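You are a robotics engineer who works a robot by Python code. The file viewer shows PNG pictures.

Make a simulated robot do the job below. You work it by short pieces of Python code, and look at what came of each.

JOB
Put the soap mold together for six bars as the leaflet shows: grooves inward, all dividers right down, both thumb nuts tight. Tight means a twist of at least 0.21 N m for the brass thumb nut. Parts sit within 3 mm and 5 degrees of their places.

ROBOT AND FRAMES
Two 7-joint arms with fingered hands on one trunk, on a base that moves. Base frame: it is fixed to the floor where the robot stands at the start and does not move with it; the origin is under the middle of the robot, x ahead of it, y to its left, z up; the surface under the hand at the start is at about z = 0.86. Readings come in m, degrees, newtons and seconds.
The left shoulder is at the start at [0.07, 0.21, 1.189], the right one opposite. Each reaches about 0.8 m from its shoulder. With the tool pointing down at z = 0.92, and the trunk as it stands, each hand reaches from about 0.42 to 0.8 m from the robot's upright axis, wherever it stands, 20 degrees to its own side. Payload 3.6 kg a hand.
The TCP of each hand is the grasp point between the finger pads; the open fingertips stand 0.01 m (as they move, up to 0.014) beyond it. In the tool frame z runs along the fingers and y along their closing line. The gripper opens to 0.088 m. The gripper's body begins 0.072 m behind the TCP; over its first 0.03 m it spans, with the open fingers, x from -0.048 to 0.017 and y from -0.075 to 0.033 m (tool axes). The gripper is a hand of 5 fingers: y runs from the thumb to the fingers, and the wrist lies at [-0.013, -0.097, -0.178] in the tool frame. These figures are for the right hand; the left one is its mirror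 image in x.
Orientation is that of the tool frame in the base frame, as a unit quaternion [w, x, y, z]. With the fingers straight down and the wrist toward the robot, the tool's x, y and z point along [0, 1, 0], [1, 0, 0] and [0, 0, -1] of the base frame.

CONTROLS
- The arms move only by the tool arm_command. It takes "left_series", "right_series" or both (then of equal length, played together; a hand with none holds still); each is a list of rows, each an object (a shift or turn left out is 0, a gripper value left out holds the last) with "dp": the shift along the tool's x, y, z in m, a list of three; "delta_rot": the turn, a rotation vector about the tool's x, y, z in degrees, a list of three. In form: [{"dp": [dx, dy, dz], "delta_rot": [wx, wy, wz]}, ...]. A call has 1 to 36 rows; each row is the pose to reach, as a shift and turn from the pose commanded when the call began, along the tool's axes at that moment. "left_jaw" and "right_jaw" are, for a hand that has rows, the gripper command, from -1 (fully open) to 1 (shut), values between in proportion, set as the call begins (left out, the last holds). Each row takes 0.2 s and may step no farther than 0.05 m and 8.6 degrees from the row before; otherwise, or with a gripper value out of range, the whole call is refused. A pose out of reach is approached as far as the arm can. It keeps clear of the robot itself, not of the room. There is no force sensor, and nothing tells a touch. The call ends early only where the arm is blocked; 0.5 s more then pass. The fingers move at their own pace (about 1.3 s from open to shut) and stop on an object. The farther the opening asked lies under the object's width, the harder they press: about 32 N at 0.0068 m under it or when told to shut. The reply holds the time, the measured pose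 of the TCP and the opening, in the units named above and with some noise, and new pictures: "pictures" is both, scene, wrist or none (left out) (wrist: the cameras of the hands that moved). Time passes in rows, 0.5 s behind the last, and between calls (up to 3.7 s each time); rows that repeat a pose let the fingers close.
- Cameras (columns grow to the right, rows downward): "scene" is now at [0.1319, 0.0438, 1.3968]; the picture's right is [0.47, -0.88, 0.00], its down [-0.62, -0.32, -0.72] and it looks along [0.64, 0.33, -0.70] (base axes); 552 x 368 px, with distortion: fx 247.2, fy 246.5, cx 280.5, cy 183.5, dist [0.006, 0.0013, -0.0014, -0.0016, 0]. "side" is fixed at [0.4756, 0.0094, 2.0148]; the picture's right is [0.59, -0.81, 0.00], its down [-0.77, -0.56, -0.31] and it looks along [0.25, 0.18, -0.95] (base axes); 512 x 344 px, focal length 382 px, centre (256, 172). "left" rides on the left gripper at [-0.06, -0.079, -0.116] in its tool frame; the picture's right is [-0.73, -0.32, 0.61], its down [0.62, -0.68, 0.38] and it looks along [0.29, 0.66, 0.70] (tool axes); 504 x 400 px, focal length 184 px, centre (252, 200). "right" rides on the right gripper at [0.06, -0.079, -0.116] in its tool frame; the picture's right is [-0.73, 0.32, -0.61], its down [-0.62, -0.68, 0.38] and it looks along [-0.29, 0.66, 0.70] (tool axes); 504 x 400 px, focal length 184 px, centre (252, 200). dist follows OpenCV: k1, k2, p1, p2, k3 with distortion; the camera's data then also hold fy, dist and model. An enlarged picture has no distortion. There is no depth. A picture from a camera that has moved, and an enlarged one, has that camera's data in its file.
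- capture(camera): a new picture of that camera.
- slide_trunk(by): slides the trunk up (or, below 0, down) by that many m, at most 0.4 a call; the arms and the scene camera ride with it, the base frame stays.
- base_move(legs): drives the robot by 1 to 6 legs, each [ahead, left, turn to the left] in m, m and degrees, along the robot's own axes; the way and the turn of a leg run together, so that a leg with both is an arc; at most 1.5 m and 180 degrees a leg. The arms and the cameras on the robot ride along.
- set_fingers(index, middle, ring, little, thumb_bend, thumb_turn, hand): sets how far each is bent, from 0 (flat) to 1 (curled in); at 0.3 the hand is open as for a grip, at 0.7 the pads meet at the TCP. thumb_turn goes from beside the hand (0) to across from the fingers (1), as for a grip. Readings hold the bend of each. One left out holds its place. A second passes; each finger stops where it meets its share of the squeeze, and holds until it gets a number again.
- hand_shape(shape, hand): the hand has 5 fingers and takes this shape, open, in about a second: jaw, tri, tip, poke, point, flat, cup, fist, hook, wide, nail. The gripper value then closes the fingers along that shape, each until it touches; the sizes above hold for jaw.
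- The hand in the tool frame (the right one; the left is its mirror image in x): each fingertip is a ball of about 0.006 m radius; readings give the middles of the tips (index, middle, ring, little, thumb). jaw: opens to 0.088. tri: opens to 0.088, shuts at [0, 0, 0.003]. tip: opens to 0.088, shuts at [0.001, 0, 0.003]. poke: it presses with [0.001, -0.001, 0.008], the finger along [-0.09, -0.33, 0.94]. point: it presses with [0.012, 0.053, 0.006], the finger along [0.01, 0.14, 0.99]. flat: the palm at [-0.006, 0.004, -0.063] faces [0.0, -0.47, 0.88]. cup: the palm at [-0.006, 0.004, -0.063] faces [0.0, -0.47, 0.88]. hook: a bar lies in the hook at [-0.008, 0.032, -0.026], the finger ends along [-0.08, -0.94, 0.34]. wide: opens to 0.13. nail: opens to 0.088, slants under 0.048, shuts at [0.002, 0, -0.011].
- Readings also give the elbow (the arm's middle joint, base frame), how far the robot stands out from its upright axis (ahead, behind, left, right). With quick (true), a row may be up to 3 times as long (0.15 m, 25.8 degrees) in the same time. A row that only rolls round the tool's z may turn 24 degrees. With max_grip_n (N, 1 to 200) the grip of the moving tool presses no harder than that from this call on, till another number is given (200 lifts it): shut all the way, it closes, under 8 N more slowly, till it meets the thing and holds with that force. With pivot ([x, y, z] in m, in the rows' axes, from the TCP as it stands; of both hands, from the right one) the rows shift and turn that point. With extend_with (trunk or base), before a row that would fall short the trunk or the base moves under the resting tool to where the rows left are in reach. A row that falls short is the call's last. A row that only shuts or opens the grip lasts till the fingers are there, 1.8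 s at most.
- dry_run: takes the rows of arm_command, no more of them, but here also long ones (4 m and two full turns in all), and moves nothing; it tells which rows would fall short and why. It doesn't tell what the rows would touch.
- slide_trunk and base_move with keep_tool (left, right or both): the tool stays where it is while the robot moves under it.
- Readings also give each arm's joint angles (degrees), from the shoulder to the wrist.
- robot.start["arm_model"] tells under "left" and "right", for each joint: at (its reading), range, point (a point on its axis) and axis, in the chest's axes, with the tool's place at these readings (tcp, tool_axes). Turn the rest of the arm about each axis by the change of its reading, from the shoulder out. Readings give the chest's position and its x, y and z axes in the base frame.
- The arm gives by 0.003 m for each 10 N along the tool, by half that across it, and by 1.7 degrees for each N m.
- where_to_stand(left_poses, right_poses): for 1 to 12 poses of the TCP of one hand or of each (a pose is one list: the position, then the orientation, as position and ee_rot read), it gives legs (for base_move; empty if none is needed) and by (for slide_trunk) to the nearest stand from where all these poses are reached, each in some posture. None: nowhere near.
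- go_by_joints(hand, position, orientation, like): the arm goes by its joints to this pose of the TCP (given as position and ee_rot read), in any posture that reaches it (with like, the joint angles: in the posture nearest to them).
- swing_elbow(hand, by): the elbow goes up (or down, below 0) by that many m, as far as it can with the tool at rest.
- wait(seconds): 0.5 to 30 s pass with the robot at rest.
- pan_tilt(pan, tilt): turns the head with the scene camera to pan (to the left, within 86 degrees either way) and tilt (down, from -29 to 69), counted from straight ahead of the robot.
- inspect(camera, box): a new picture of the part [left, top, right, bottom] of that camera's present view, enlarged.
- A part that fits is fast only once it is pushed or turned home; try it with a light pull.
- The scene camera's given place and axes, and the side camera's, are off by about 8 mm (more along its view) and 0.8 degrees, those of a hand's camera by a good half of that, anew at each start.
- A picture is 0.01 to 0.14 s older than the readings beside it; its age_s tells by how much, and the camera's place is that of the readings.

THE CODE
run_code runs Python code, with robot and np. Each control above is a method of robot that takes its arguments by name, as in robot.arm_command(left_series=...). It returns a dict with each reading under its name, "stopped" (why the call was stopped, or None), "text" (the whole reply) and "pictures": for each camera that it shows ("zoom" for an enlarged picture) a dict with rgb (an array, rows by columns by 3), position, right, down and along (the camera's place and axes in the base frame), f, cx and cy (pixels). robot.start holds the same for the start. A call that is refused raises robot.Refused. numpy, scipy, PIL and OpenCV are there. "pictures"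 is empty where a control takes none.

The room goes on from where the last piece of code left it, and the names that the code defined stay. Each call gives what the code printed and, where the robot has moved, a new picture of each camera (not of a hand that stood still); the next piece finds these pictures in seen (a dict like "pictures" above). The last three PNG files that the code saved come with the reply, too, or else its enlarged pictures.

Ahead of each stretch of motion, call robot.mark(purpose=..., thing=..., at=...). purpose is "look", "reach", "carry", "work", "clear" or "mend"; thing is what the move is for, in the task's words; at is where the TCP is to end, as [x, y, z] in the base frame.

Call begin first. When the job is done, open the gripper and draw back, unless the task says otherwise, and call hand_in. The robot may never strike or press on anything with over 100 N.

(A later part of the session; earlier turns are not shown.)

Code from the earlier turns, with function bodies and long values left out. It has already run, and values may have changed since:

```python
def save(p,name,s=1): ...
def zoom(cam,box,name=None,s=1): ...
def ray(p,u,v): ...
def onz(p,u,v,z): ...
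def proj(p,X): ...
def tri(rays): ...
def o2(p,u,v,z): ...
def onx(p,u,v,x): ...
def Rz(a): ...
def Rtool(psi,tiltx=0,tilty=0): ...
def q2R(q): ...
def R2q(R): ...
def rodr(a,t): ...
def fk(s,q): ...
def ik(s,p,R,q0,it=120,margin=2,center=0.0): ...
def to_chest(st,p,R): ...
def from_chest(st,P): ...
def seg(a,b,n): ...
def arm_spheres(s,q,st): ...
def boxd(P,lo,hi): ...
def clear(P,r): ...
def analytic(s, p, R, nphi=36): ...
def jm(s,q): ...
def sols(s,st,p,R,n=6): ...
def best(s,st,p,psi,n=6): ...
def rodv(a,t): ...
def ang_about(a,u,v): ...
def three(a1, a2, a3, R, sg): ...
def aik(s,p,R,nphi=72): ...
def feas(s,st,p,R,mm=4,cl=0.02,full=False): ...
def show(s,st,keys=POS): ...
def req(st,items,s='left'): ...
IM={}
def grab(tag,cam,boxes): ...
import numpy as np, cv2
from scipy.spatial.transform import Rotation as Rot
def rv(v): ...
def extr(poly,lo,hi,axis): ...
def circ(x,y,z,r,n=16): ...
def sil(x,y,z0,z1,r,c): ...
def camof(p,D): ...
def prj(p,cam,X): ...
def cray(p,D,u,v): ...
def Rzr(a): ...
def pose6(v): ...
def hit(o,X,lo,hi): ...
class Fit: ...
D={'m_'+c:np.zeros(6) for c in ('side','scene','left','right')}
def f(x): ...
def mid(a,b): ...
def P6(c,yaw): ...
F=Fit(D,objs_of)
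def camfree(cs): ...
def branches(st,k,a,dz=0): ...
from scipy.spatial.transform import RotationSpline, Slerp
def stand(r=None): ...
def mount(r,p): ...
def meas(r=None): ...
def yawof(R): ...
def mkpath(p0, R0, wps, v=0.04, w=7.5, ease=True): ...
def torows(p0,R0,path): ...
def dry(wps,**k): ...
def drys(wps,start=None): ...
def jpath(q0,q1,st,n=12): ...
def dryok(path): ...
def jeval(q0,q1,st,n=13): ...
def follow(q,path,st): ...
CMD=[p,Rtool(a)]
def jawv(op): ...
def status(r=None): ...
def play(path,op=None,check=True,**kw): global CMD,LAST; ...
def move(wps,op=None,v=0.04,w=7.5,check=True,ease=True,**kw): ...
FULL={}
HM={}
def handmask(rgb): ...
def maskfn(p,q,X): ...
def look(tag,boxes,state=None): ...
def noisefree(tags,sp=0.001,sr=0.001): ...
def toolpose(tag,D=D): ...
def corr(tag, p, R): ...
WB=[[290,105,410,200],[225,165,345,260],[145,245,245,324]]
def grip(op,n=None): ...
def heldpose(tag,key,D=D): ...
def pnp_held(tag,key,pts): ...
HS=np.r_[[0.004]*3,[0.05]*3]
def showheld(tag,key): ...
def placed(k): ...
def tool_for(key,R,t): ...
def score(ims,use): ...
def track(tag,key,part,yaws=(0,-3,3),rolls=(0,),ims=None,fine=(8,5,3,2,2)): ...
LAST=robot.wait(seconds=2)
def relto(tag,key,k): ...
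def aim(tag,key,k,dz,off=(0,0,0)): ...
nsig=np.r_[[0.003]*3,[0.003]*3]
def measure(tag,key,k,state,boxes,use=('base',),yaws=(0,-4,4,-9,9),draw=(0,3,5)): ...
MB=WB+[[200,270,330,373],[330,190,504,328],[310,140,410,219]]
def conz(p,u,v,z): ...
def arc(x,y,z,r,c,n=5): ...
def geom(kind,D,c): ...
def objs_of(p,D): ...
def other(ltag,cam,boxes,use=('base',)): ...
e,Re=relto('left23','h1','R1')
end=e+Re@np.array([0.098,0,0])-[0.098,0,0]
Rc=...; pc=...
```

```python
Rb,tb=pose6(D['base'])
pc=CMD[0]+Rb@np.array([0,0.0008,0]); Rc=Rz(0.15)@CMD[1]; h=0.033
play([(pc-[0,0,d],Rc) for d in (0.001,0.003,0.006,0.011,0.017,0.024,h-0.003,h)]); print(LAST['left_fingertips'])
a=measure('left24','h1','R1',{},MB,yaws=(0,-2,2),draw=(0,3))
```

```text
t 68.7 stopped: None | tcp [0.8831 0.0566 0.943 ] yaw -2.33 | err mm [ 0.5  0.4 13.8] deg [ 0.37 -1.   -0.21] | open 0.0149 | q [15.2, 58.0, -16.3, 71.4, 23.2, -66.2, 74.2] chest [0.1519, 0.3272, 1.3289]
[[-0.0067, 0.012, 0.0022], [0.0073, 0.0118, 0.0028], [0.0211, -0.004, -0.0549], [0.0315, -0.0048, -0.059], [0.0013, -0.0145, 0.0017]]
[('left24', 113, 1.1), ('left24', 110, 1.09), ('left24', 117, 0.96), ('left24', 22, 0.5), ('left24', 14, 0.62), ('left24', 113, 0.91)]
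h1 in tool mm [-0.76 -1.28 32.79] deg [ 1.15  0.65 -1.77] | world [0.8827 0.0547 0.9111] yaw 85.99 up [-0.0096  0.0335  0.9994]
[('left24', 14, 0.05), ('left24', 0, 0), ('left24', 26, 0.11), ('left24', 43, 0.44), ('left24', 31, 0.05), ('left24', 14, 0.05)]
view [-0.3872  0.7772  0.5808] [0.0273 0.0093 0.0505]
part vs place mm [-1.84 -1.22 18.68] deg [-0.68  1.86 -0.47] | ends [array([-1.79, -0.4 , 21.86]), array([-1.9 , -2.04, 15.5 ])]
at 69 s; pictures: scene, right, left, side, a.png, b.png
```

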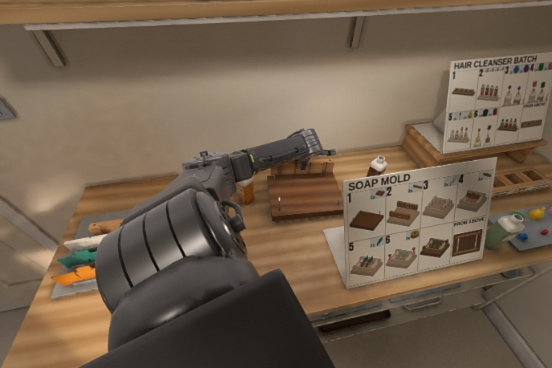

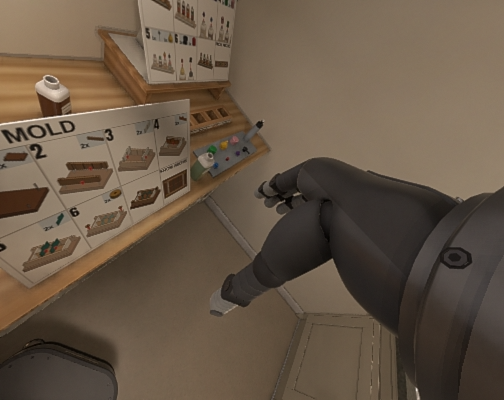

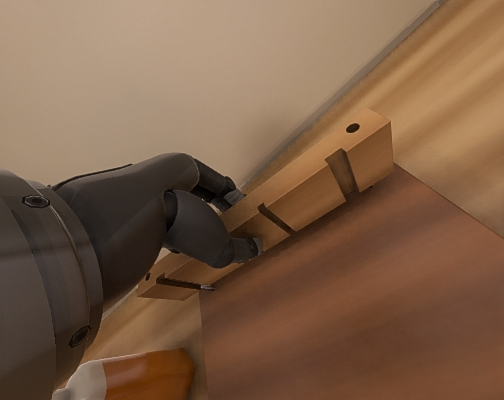

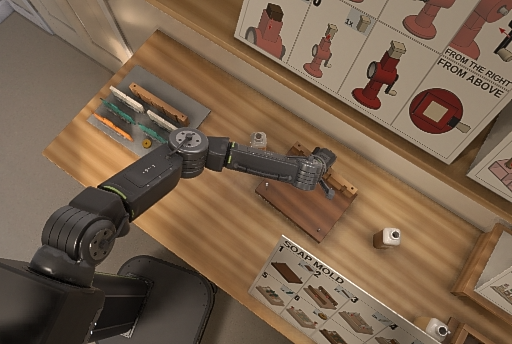

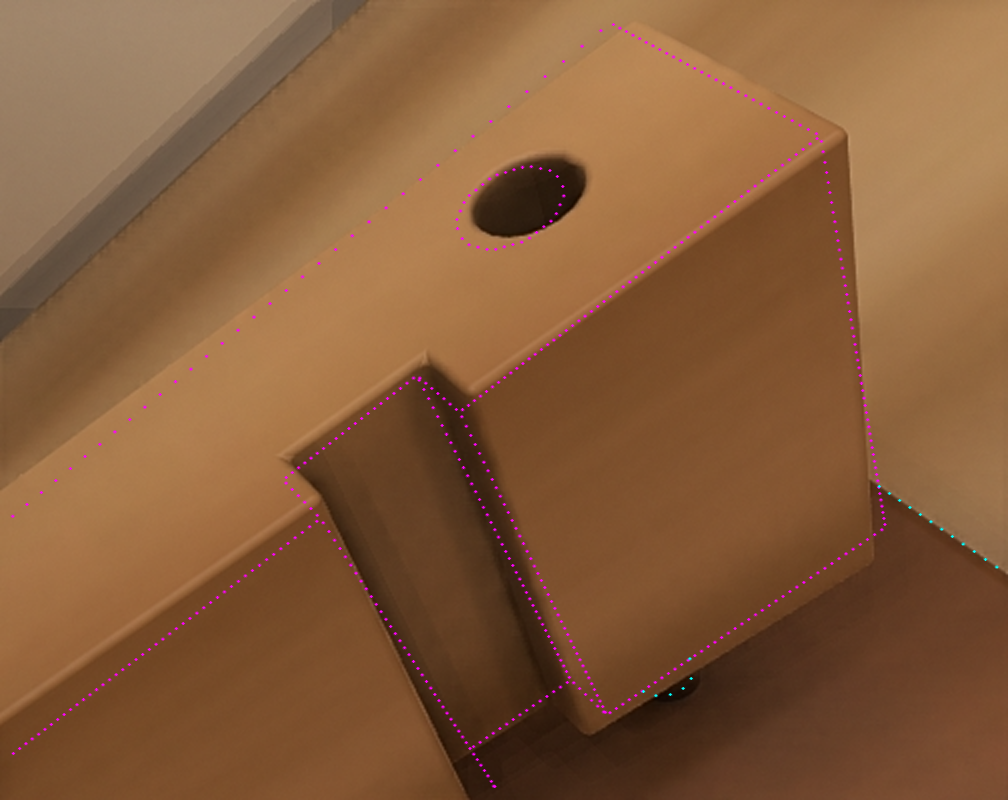

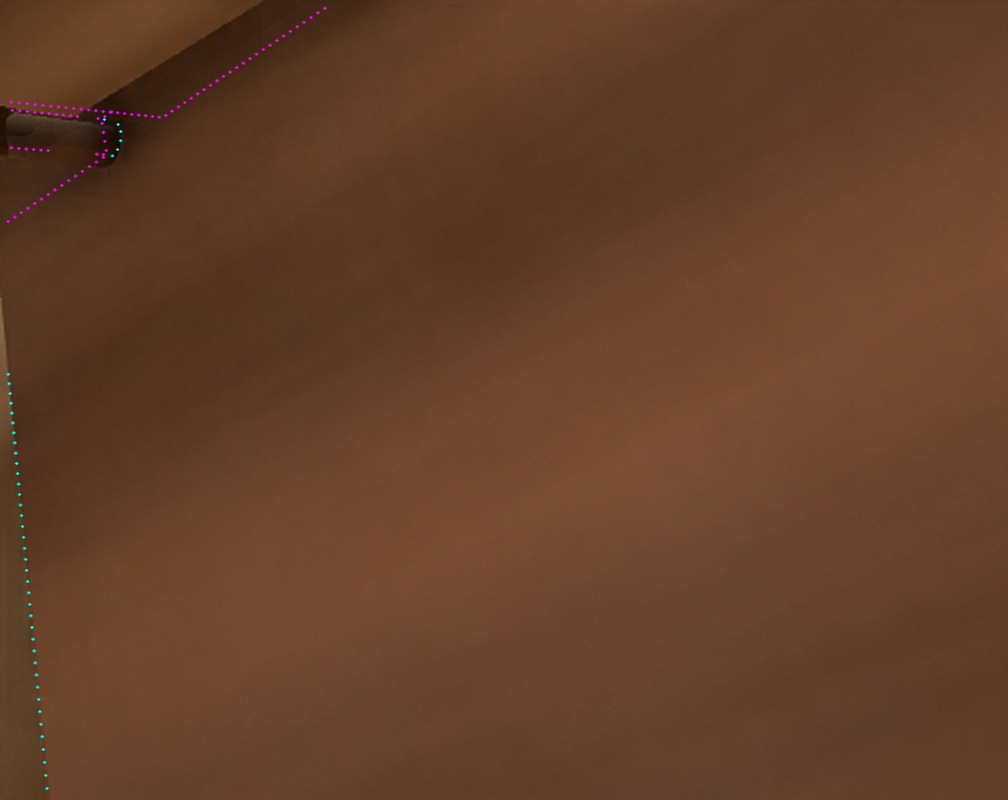

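```python
fp=FULL['left24']
pnp_held('left24','h1',[(a[0],(-0.098,-0.002,0.05),529,196),(fp,(0.098,-0.002,0.05),296,554),(a[0],(-0.112,0.01,0.05),847,134),(a[0],(-0.112,0.01,0),874,557),(fp,(0.112,0.01,0.05),272,588),(a[0],(-0.0857,0.01,0),590,736)])
track('left24','h1','R1',yaws=(0,)); F.run(a,{'n_left24':(np.zeros(6),nsig)},use=['base'],rads=(5,3,2,2)); relto('left24','h1','R1')
F.draw(a[2],'a.png'); b=other('left24','scene',[[262,140,354,201]]); F.draw(b[0],'b.png'); save(b[0],'c.png',2)
```

```text
pnp rms 1.1944717329582035
[('left24', 354, 0.25), ('left24', 339, 0.2), ('left24', 314, 0.4), ('left24', 31, 0.27), ('left24', 26, 0.07), ('left24', 305, 0.29)]
h1 in tool mm [ 1.89 -1.95 24.51] deg [ 1.99 -3.45 -2.5 ] | world [0.882  0.0584 0.9188] yaw 85.26 up [ 0.0006 -0.0393  0.9992]
[('left24', 15, 0.05), ('left24', 0, 0), ('left24', 38, 0.22), ('left24', 48, 0.41), ('left24', 31, 0.07), ('left24', 15, 0.08)]
part vs place mm [ 0.9  -0.18 26.84] deg [ 0.21 -2.28 -1.16] | ends [array([ 0.99,  1.81, 22.94]), array([ 0.8 , -2.17, 30.74])]
[('scene_left24', 127, 0.35)]
at 69 s; pictures: a.png, b.png, c.png
```

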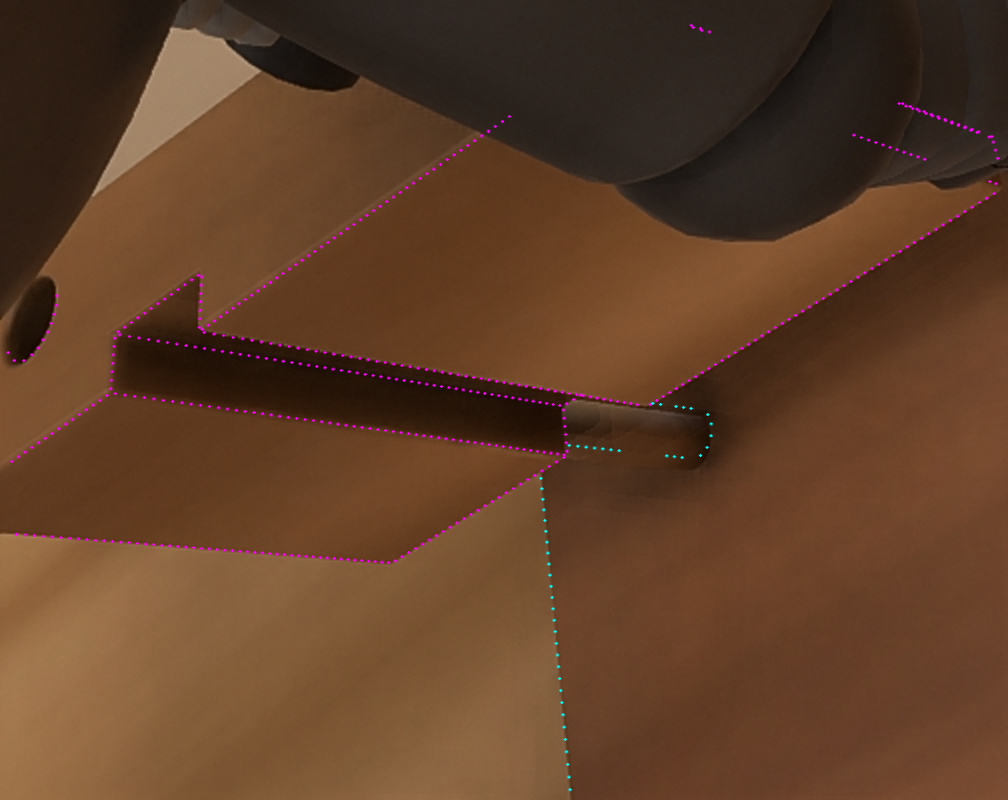

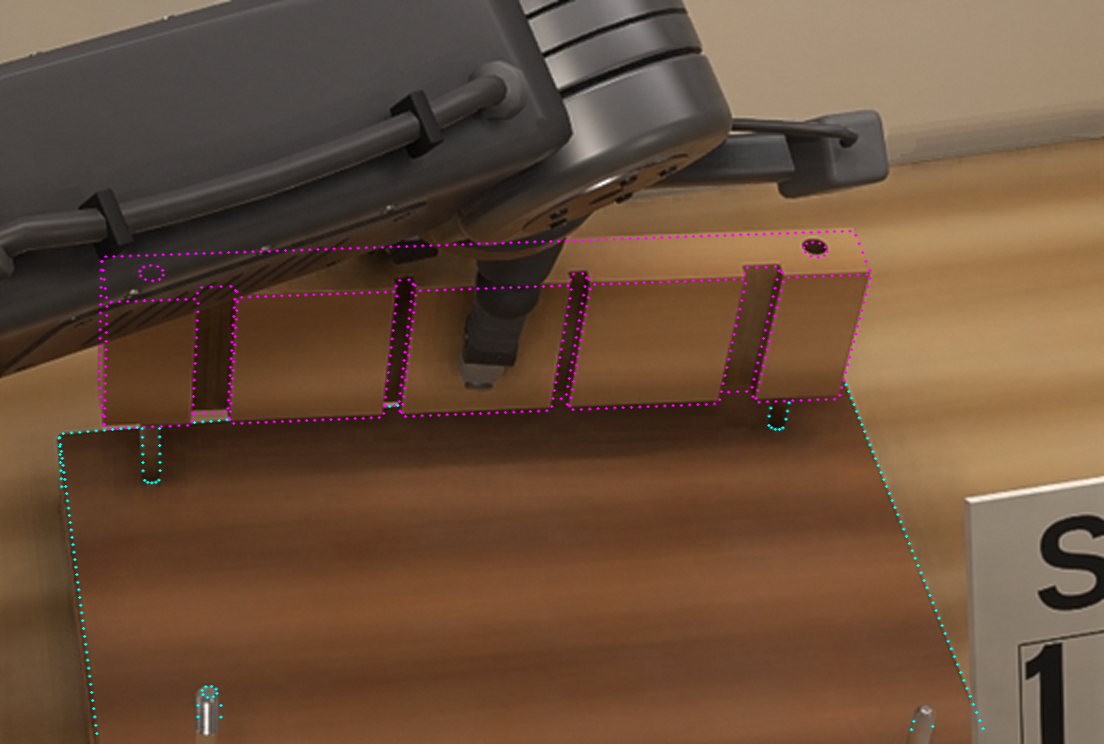

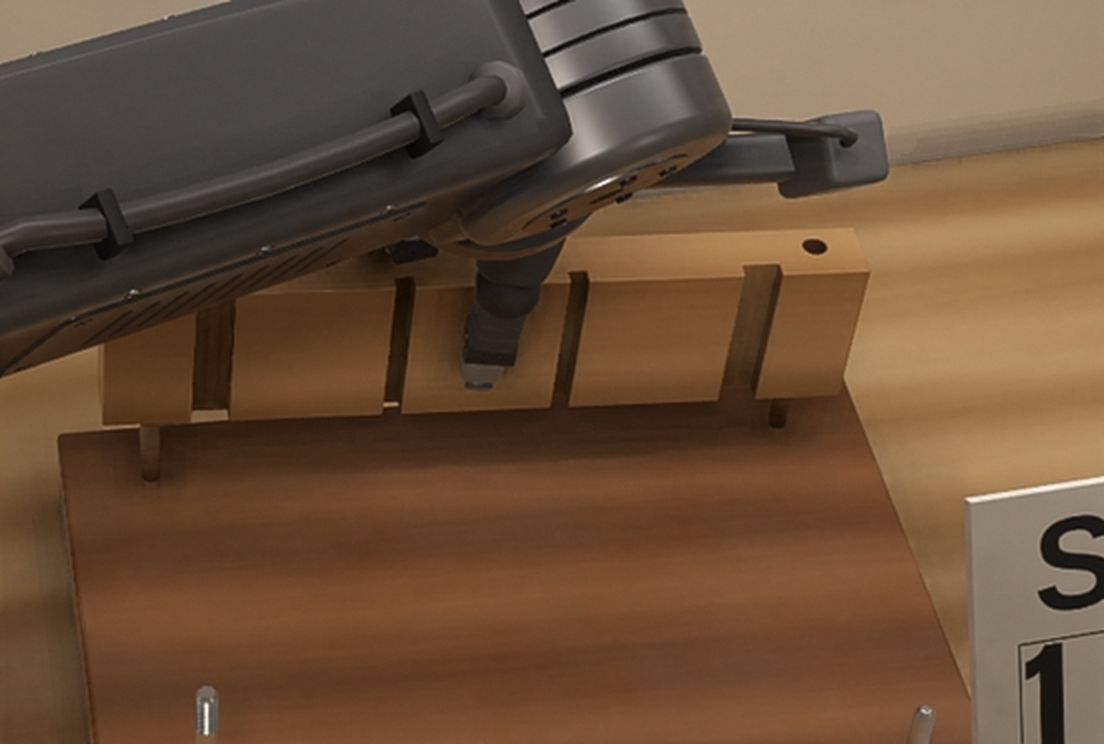

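```python
robot.mark(purpose='mend',thing='far long wall',at=[0.882,0.057,0.917])
R,t=placed('R1'); p_,R_=tool_for('h1',R,t+[0,0,0.0335]); print(p_,Rot.from_matrix(R_@CMD[1].T).as_rotvec(degrees=True))
c23=CMD[0]+[0,0,0.033]-Rb@np.array([0,0.0008,0]); off23=c23-toolpose('left23')[1]; print(off23)
Rc=Slerp([0,1],Rot.from_matrix([CMD[1],R_]))(0.7).as_matrix()
pc=p_+off23*[0.5,0.5,1]
play([((CMD[0]+pc)/2,CMD[1]),(pc,Rc),(pc,Rc)]); print(LAST['left_fingertips'])
MB2=WB+[[185,265,285,344],[330,150,504,288],[320,150,410,221],[200,300,326,400]]
a=measure('left25','h1','R1',{},MB2,yaws=(0,-2,2),draw=(3,5))
z=other('left25','side',[[250,160,335,217],[275,190,360,247]]); F.draw(z[0],'c.png');
```

```text
[0.8828 0.0571 0.9501] [-1.9402 -0.9524  1.0363]
[ 0.0003 -0.0005 -0.0003]
t 70.0 stopped: None | tcp [0.8804 0.0552 0.9499] yaw -1.66 | err mm [-2.6 -1.6  0.1] deg [ 0.11  0.03 -0.3 ] | open 0.0137 | q [12.7, 60.5, -16.0, 75.6, 25.0, -66.8, 78.0] chest [0.1581, 0.3244, 1.3274]
[[-0.0065, 0.0116, 0.0036], [0.0071, 0.0133, 0.0037], [0.0211, -0.004, -0.0549], [0.0315, -0.0048, -0.059], [0.0008, -0.0152, 0.0029]]
[('left25', 364, 0.22), ('left25', 344, 0.12), ('left25', 343, 0.33), ('left25', 133, 0.23), ('left25', 140, 0.17), ('left25', 319, 0.24), ('left25', 0, 0)]
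h1 in tool mm [ 3.88 -1.88 29.41] deg [ 1.93 -5.02 -1.65] | world [0.8792 0.0572 0.9194] yaw 86.86 up [ 0.0033 -0.0395  0.9992]
[('left25', 17, 0.09), ('left25', 0, 0), ('left25', 38, 0.16), ('left25', 52, 0.26), ('left25', 69, 0.08), ('left25', 17, 0.06), ('left25', 43, 0.55)]
view [-0.779   1.4789  0.0115] [0.0619 0.0373 0.0198]
part vs place mm [ 0.87  3.19 27.22] deg [ 0.3  -2.22  0.39] | ends [array([ 0.95,  2.52, 23.42]), array([ 0.8 ,  3.85, 31.02])]
at 70 s; pictures: scene, right, left, side, a.png, b.png, c.png
```

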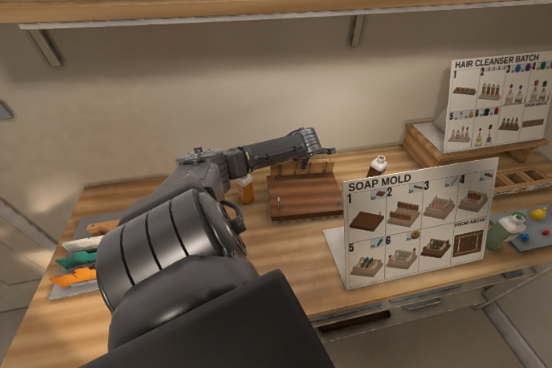

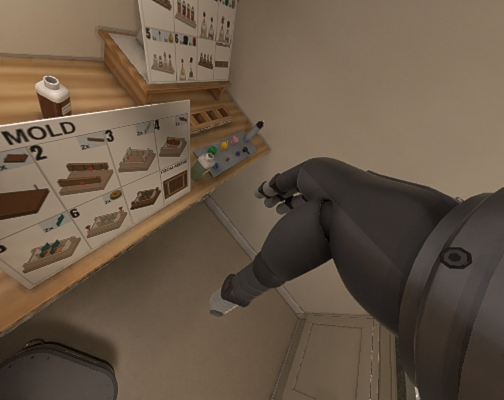

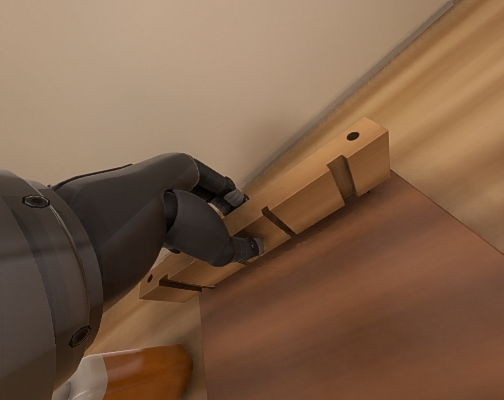

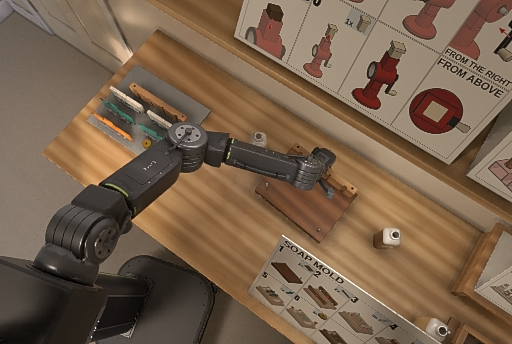

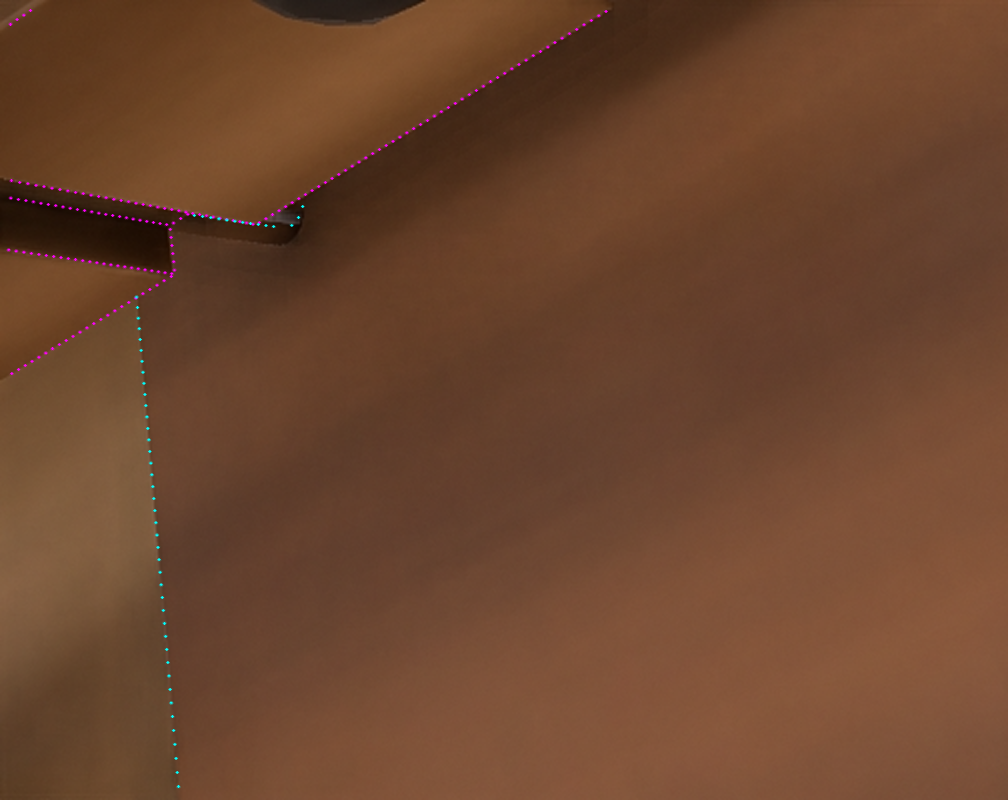

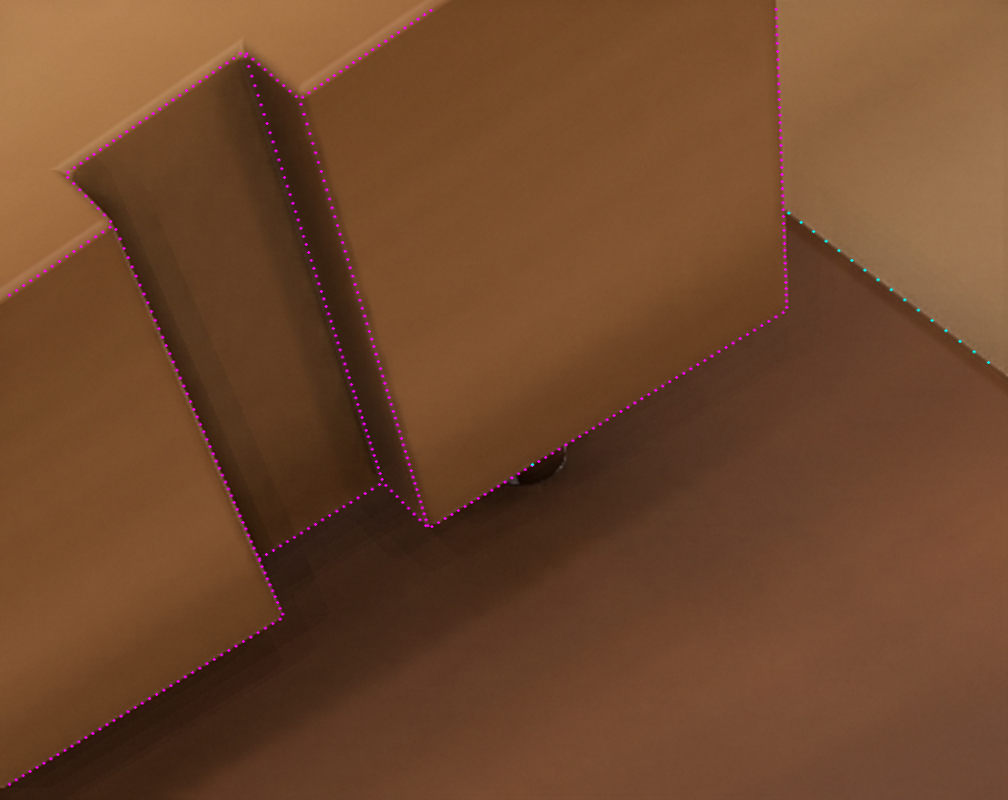

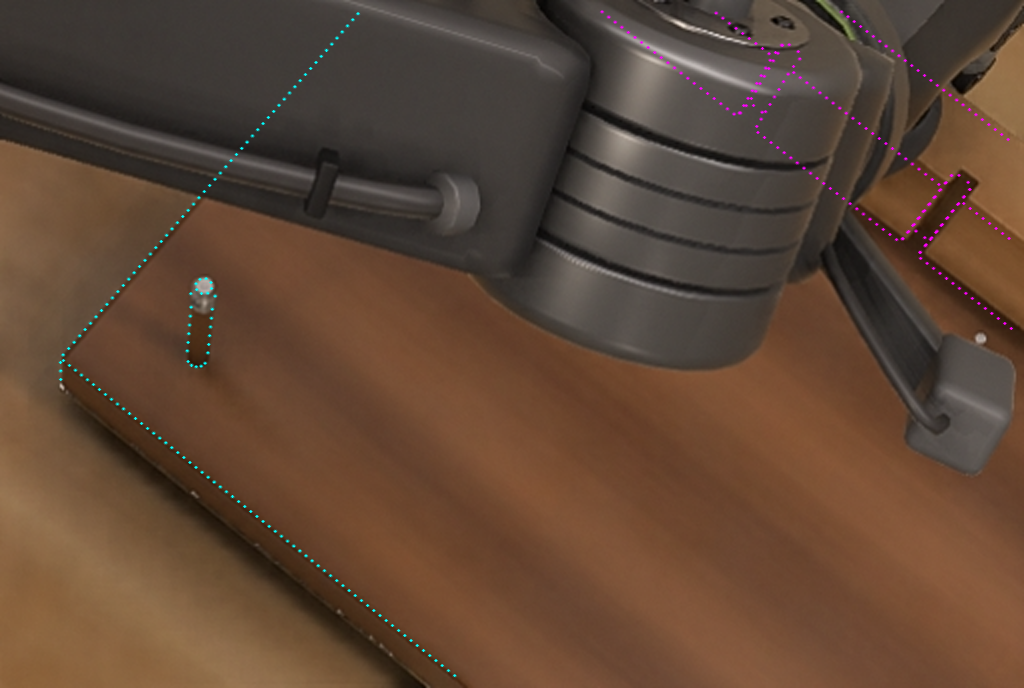

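```python
def armmask(p):
    if '_m' not in p:
        im=cv2.GaussianBlur(p['rgb'],(5,5),0).astype(float); mx=im.max(2); mn=im.min(2)
        m=(((mx-mn)/np.maximum(mx,1)<0.25)&(mx<135)).astype(np.uint8); m=cv2.morphologyEx(m,cv2.MORPH_OPEN,np.ones((13,13),np.uint8)); m=cv2.morphologyEx(m,cv2.MORPH_CLOSE,np.ones((15,15),np.uint8))
        p['_m']=cv2.dilate(m,np.ones((9,9),np.uint8))>0
    return p['_m']
def maskfn(p,q,X):
    if p['cam'] in('scene','side') and 'ltag' in p:
        m=armmask(p); ok=~m[q[:,1].astype(int),q[:,0].astype(int)]
        o=np.array(p['position']); d=X-o; n=np.array([0.262,0,-0.155]); t=((np.array([0.467,0,0.86])-o)@n)/(d@n); Y=o+d*t[:,None]   # leaflet
        return ok&~((t>0)&(t<1)&(Y[:,1]<0.047)&(Y[:,2]<1.127)&(Y[:,2]>0.86))
    if p['cam']!='left' or p['tag'] not in HM: return np.ones(len(q),bool)
    u=np.clip(((q[:,0]-p['cx'])/p['f']*184.5+252).astype(int),0,503); v=np.clip(((q[:,1]-p['cy'])/p['f']*184.5+200).astype(int),0,399)
    return ~HM[p['tag']][v,u]
F.maskfn=maskfn
SCB=[[262,140,354,201],[262,168,354,229]]; SDB=[[250,140,335,197],[280,160,365,217],[265,190,350,247]]
def joint(tag,key,k,use=('base',),reset=True):
    b=other(tag,'scene',SCB,use); z=other(tag,'side',SDB)
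    if reset: D['n_'+tag]=np.zeros(6)
    u=list(use)+['H'+k]
    F.run(b+z,{'n_'+tag:(np.zeros(6),np.r_[[0.003]*3,[0.0015]*3])},use=['H'+k],rads=(8,5,3),verbose=False)
    F.run(IM[tag]+b+z,{'n_'+tag:(np.zeros(6),nsig),'n_scene_'+tag:(np.zeros(6),np.r_[[0.001]*3,[0.002]*3]),key:(None,HS)},use=u,rads=(4,3,2,2))
    print('view',D['n_'+tag][:3]*1000,np.degrees(D['n_'+tag][3:]),'sd',F.sd['n_'+tag][:3]*1000)
    return relto(tag,key,k),b,z
e,b,z=joint('left25','h1','R1')
F.draw(a[3],'a.png');F.draw(b[0],'b.png');F.draw(z[1],'c.png');
```

```text
[('scene_left25', 98, 0.4), ('scene_left25', 243, 0.31)]
[('left25', 384, 0.23), ('left25', 344, 0.12), ('left25', 383, 0.3), ('left25', 189, 0.2), ('left25', 212, 0.17), ('left25', 339, 0.22), ('left25', 43, 0.65), ('scene_left25', 512, 0.29), ('scene_left25', 412, 0.28), ('side_left25', 226, 0.29), ('side_left25', 252, 0.26), ('side_left25', 167, 0.24)]
view [ 0.0874 -0.2311  1.3196] [-0.0088 -0.2194  0.1488] sd [0.2193 0.1999 0.1048]
part vs place mm [ 0.39  1.29 26.91] deg [ 0.24 -2.5   0.46] | ends [array([ 0.49,  0.51, 22.64]), array([ 0.29,  2.07, 31.18])]
at 70 s; pictures: a.png, b.png, c.png
```

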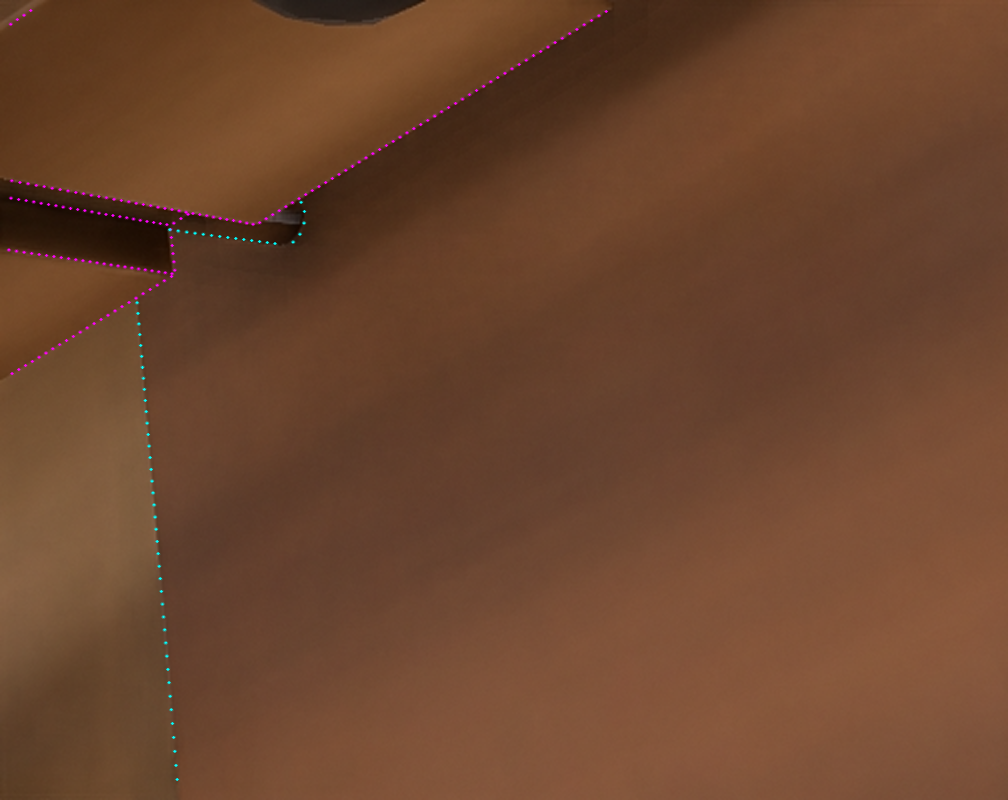

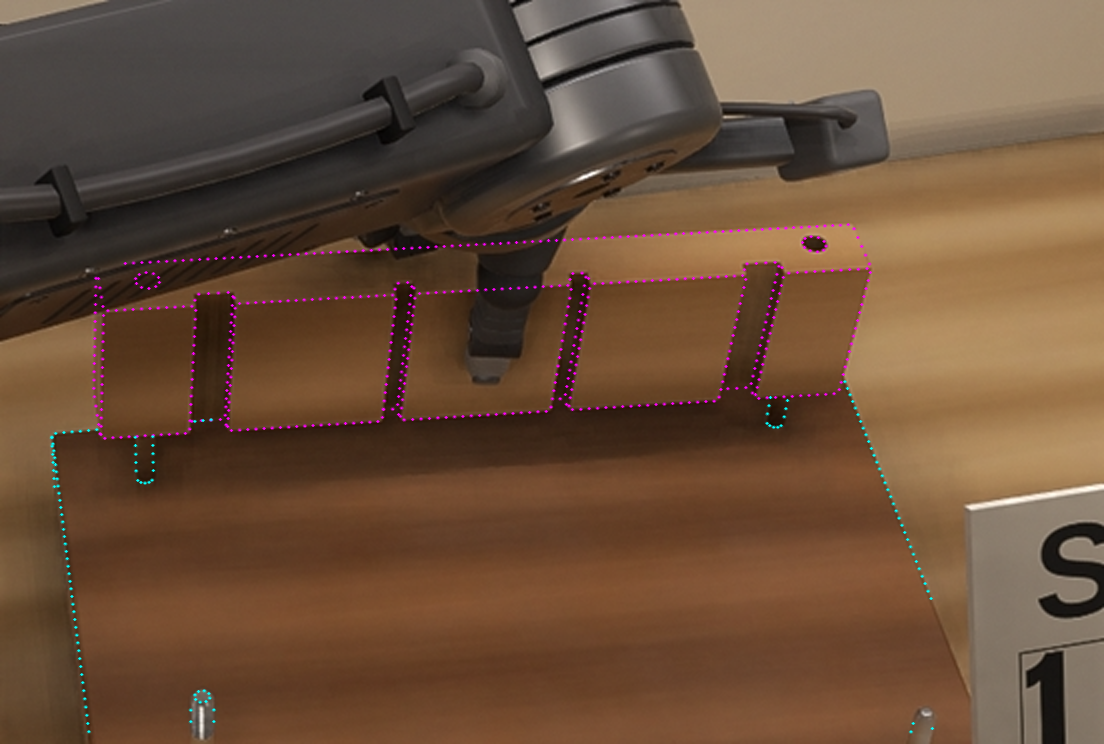

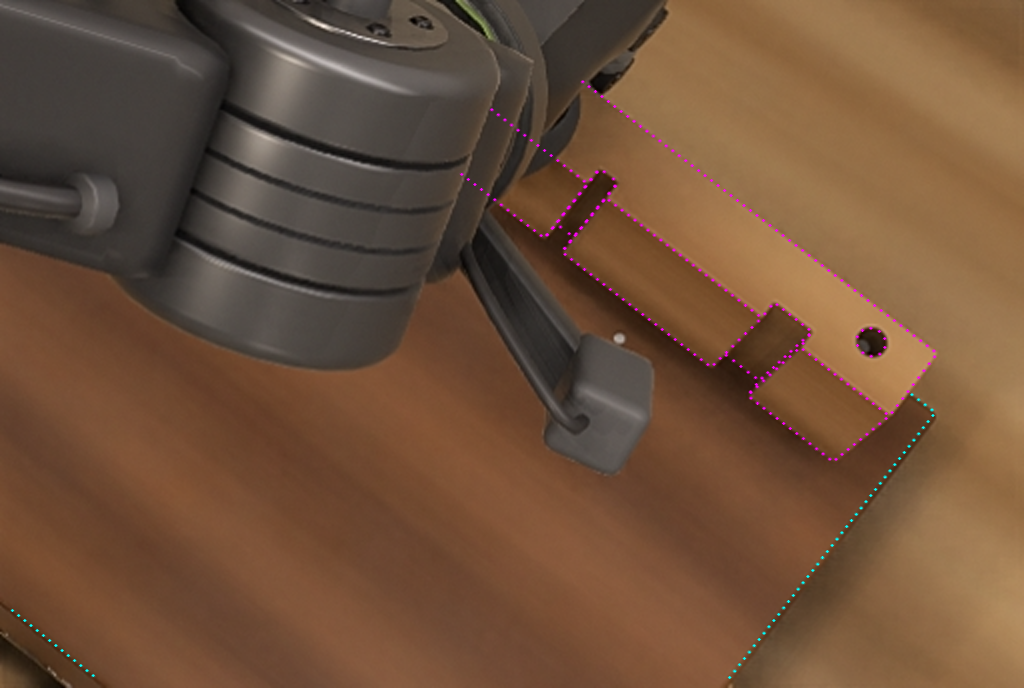

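```python
pc=CMD[0]+Rb@np.array([0,-0.0004,0])
play([(pc-[0,0,d],CMD[1]) for d in (0.001,0.002,0.003,0.004)]); print(LAST['left_fingertips'])
def trk(tag,key,k,state,boxes,use=('base',),pitches=(0,2.5,-2.5),dzs=(0,0.005,-0.005)):
    a=look(tag,boxes,{**state,k:key}); x0=D[key].copy(); best=None
    for dp in pitches:
        for dz in dzs:
            D[key]=x0.copy(); D[key][4]+=np.radians(dp); D[key][2]+=dz
            F.run([FULL[tag]],{key:(None,HS)},rads=(6,4,2),use=['H'+k],verbose=False); sc=score([FULL[tag]],['H'+k])
            if best is None or sc>best[0]: best=(sc,D[key].copy())
    D[key]=best[1]; F.run(a,{key:(None,HS)},rads=(8,5,3,2,2),use=['H'+k]); showheld(tag,key)
    e,b,z=joint(tag,key,k,use); return a,e,b,z
a,e,b,z=trk('left26','h1','R1',{},MB2)
F.draw(a[3],'a.png');F.draw(b[0],'b.png');
```

```text
t 71.4 stopped: None | tcp [0.8817 0.0562 0.9462] yaw -1.58 | err mm [-1.7 -0.6  0.4] deg [-0.05  0.03 -0.22] | open 0.0136 | q [12.6, 60.3, -16.0, 74.8, 24.9, -65.9, 77.7] chest [0.1566, 0.3233, 1.3286]
[[-0.0072, 0.0112, 0.0035], [0.0065, 0.0128, 0.004], [0.0211, -0.004, -0.0549], [0.0315, -0.0048, -0.059], [0.0008, -0.0152, 0.0029]]
[('left26', 359, 0.27), ('left26', 337, 0.16), ('left26', 321, 0.39), ('left26', 129, 0.25), ('left26', 140, 0.21), ('left26', 296, 0.28), ('left26', 0, 0)]
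h1 in tool mm [ 2.78 -1.92 29.53] deg [ 2.15 -4.09 -2.13] | world [0.882  0.0575 0.9151] yaw 86.26 up [ 0.0073 -0.0222  0.9997]
[('scene_left26', 98, 0.41), ('scene_left26', 242, 0.32)]
[('left26', 376, 0.27), ('left26', 338, 0.15), ('left26', 350, 0.35), ('left26', 172, 0.21), ('left26', 210, 0.18), ('left26', 317, 0.27), ('left26', 33, 0.78), ('scene_left26', 510, 0.3), ('scene_left26', 418, 0.27), ('side_left26', 215, 0.26), ('side_left26', 245, 0.2), ('side_left26', 165, 0.22)]
view [ 0.0915 -0.4658 -0.0965] [-0.0837 -0.1945  0.112 ] sd [0.2293 0.2102 0.1065]
part vs place mm [ 0.39 -0.52 23.64] deg [ 0.48 -1.46 -0.09] | ends [array([ 0.42, -0.36, 21.14]), array([ 0.36, -0.68, 26.14])]
at 71 s; pictures: scene, left, side, a.png, b.png
```

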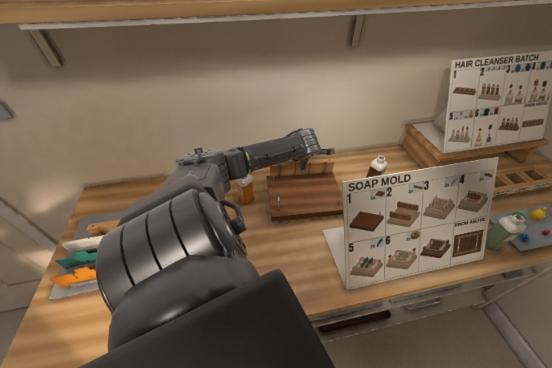

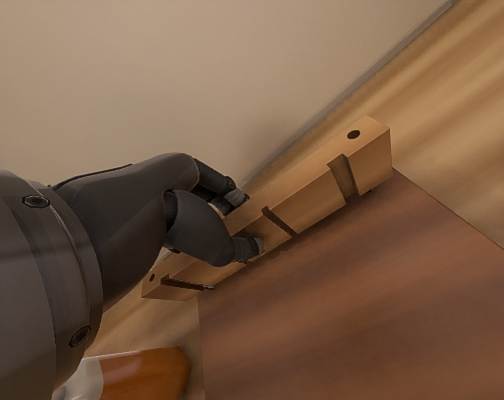

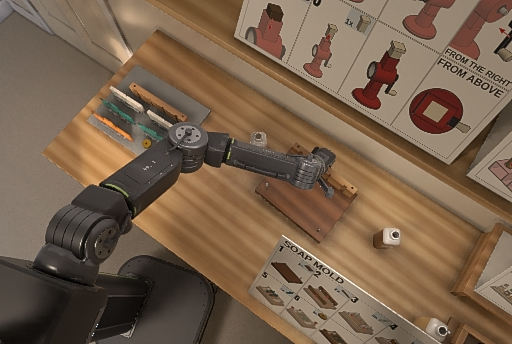

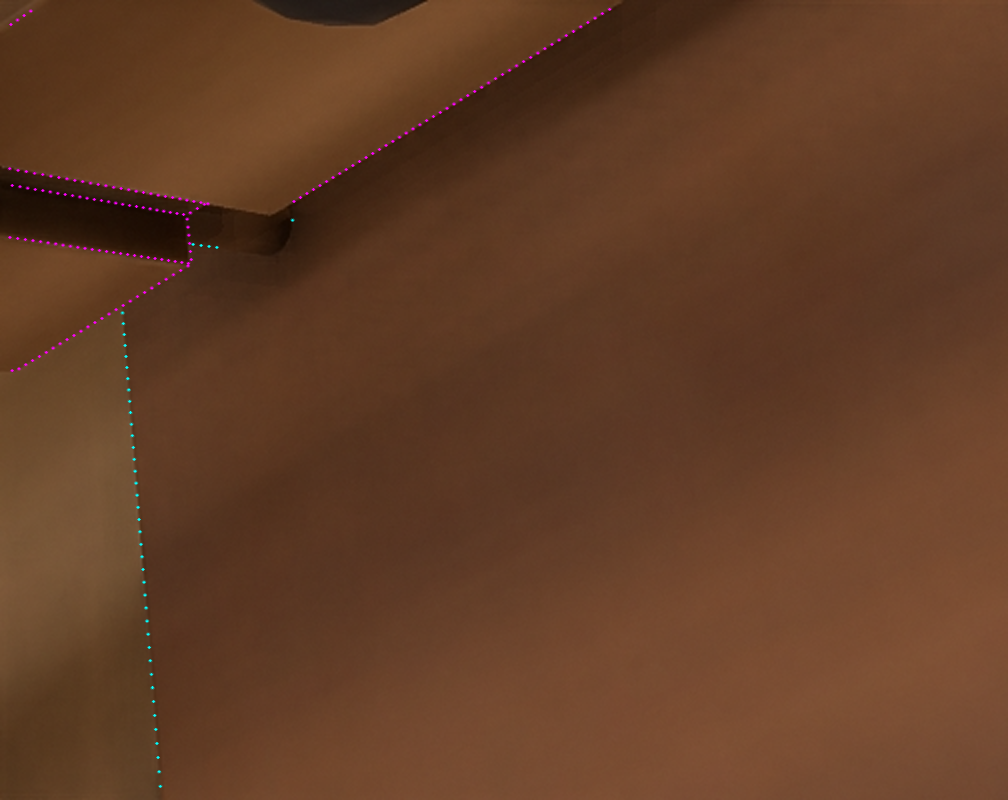

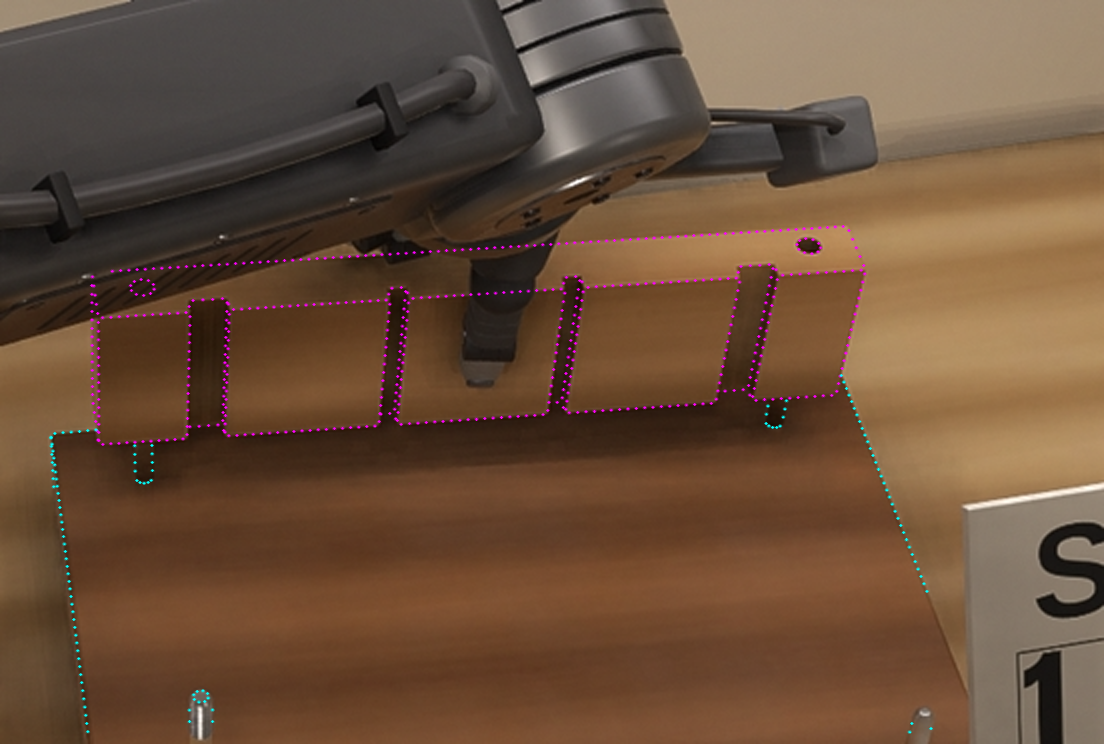

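```python
pc,Rc=aim('left26','h1','R1',0.021,off=(0.0002,-0.0002,0)); pc[:2]=(pc[:2]+CMD[0][:2])/2
robot.mark(purpose='carry',thing='far long wall',at=list(map(float,pc-[0,0,0.022])))
play([(pc-[0,0,d],Rc) for d in (0,0.005,0.011,0.017,0.021,0.023)]); print(LAST['left_fingertips'])
a,e,b,z=trk('left27','h1','R1',{},MB2,pitches=(0,2),dzs=(0,-0.004))
F.draw(a[0],'a.png');F.draw(b[0],'b.png');
```

```text
t 73.3 stopped: None | tcp [0.8829 0.0558 0.9222] yaw -1.14 | err mm [-0.2 -1.3  2. ] deg [-0.03  0.13  0.08] | open 0.0157 | q [12.6, 57.5, -16.4, 70.8, 22.6, -61.5, 78.8] chest [0.1566, 0.3241, 1.3283]
[[-0.0072, 0.0112, 0.0035], [0.0072, 0.0117, 0.0034], [0.0214, -0.0037, -0.0543], [0.0315, -0.0048, -0.059], [0.001, -0.0161, 0.0018]]
[('left27', 359, 0.3), ('left27', 339, 0.24), ('left27', 322, 0.42), ('left27', 125, 0.4), ('left27', 139, 0.22), ('left27', 325, 0.38), ('left27', 0, 0)]
h1 in tool mm [ 2.95 -2.68 28.53] deg [ 2.   -4.38 -2.44] | world [0.8811 0.0567 0.8923] yaw 86.34 up [0.0018 0.0001 1.    ]
[('scene_left27', 93, 0.42), ('scene_left27', 225, 0.33)]
[('left27', 382, 0.29), ('left27', 340, 0.24), ('left27', 340, 0.4), ('left27', 125, 0.46), ('left27', 197, 0.21), ('left27', 336, 0.31), ('left27', 0, 0), ('scene_left27', 482, 0.36), ('scene_left27', 512, 0.35), ('side_left27', 203, 0.31), ('side_left27', 253, 0.25), ('side_left27', 189, 0.23)]
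view [ 0.0008 -0.9443  0.9214] [-0.0763 -0.2038  0.0841] sd [0.2564 0.2425 0.1224]
part vs place mm [-0.4  -0.67  0.37] deg [ 0.1  -0.21  0.01] | ends [array([-0.4 , -0.7 ,  0.01]), array([-0.4 , -0.65,  0.73])]
at 73 s; pictures: scene, left, side, a.png, b.png
```

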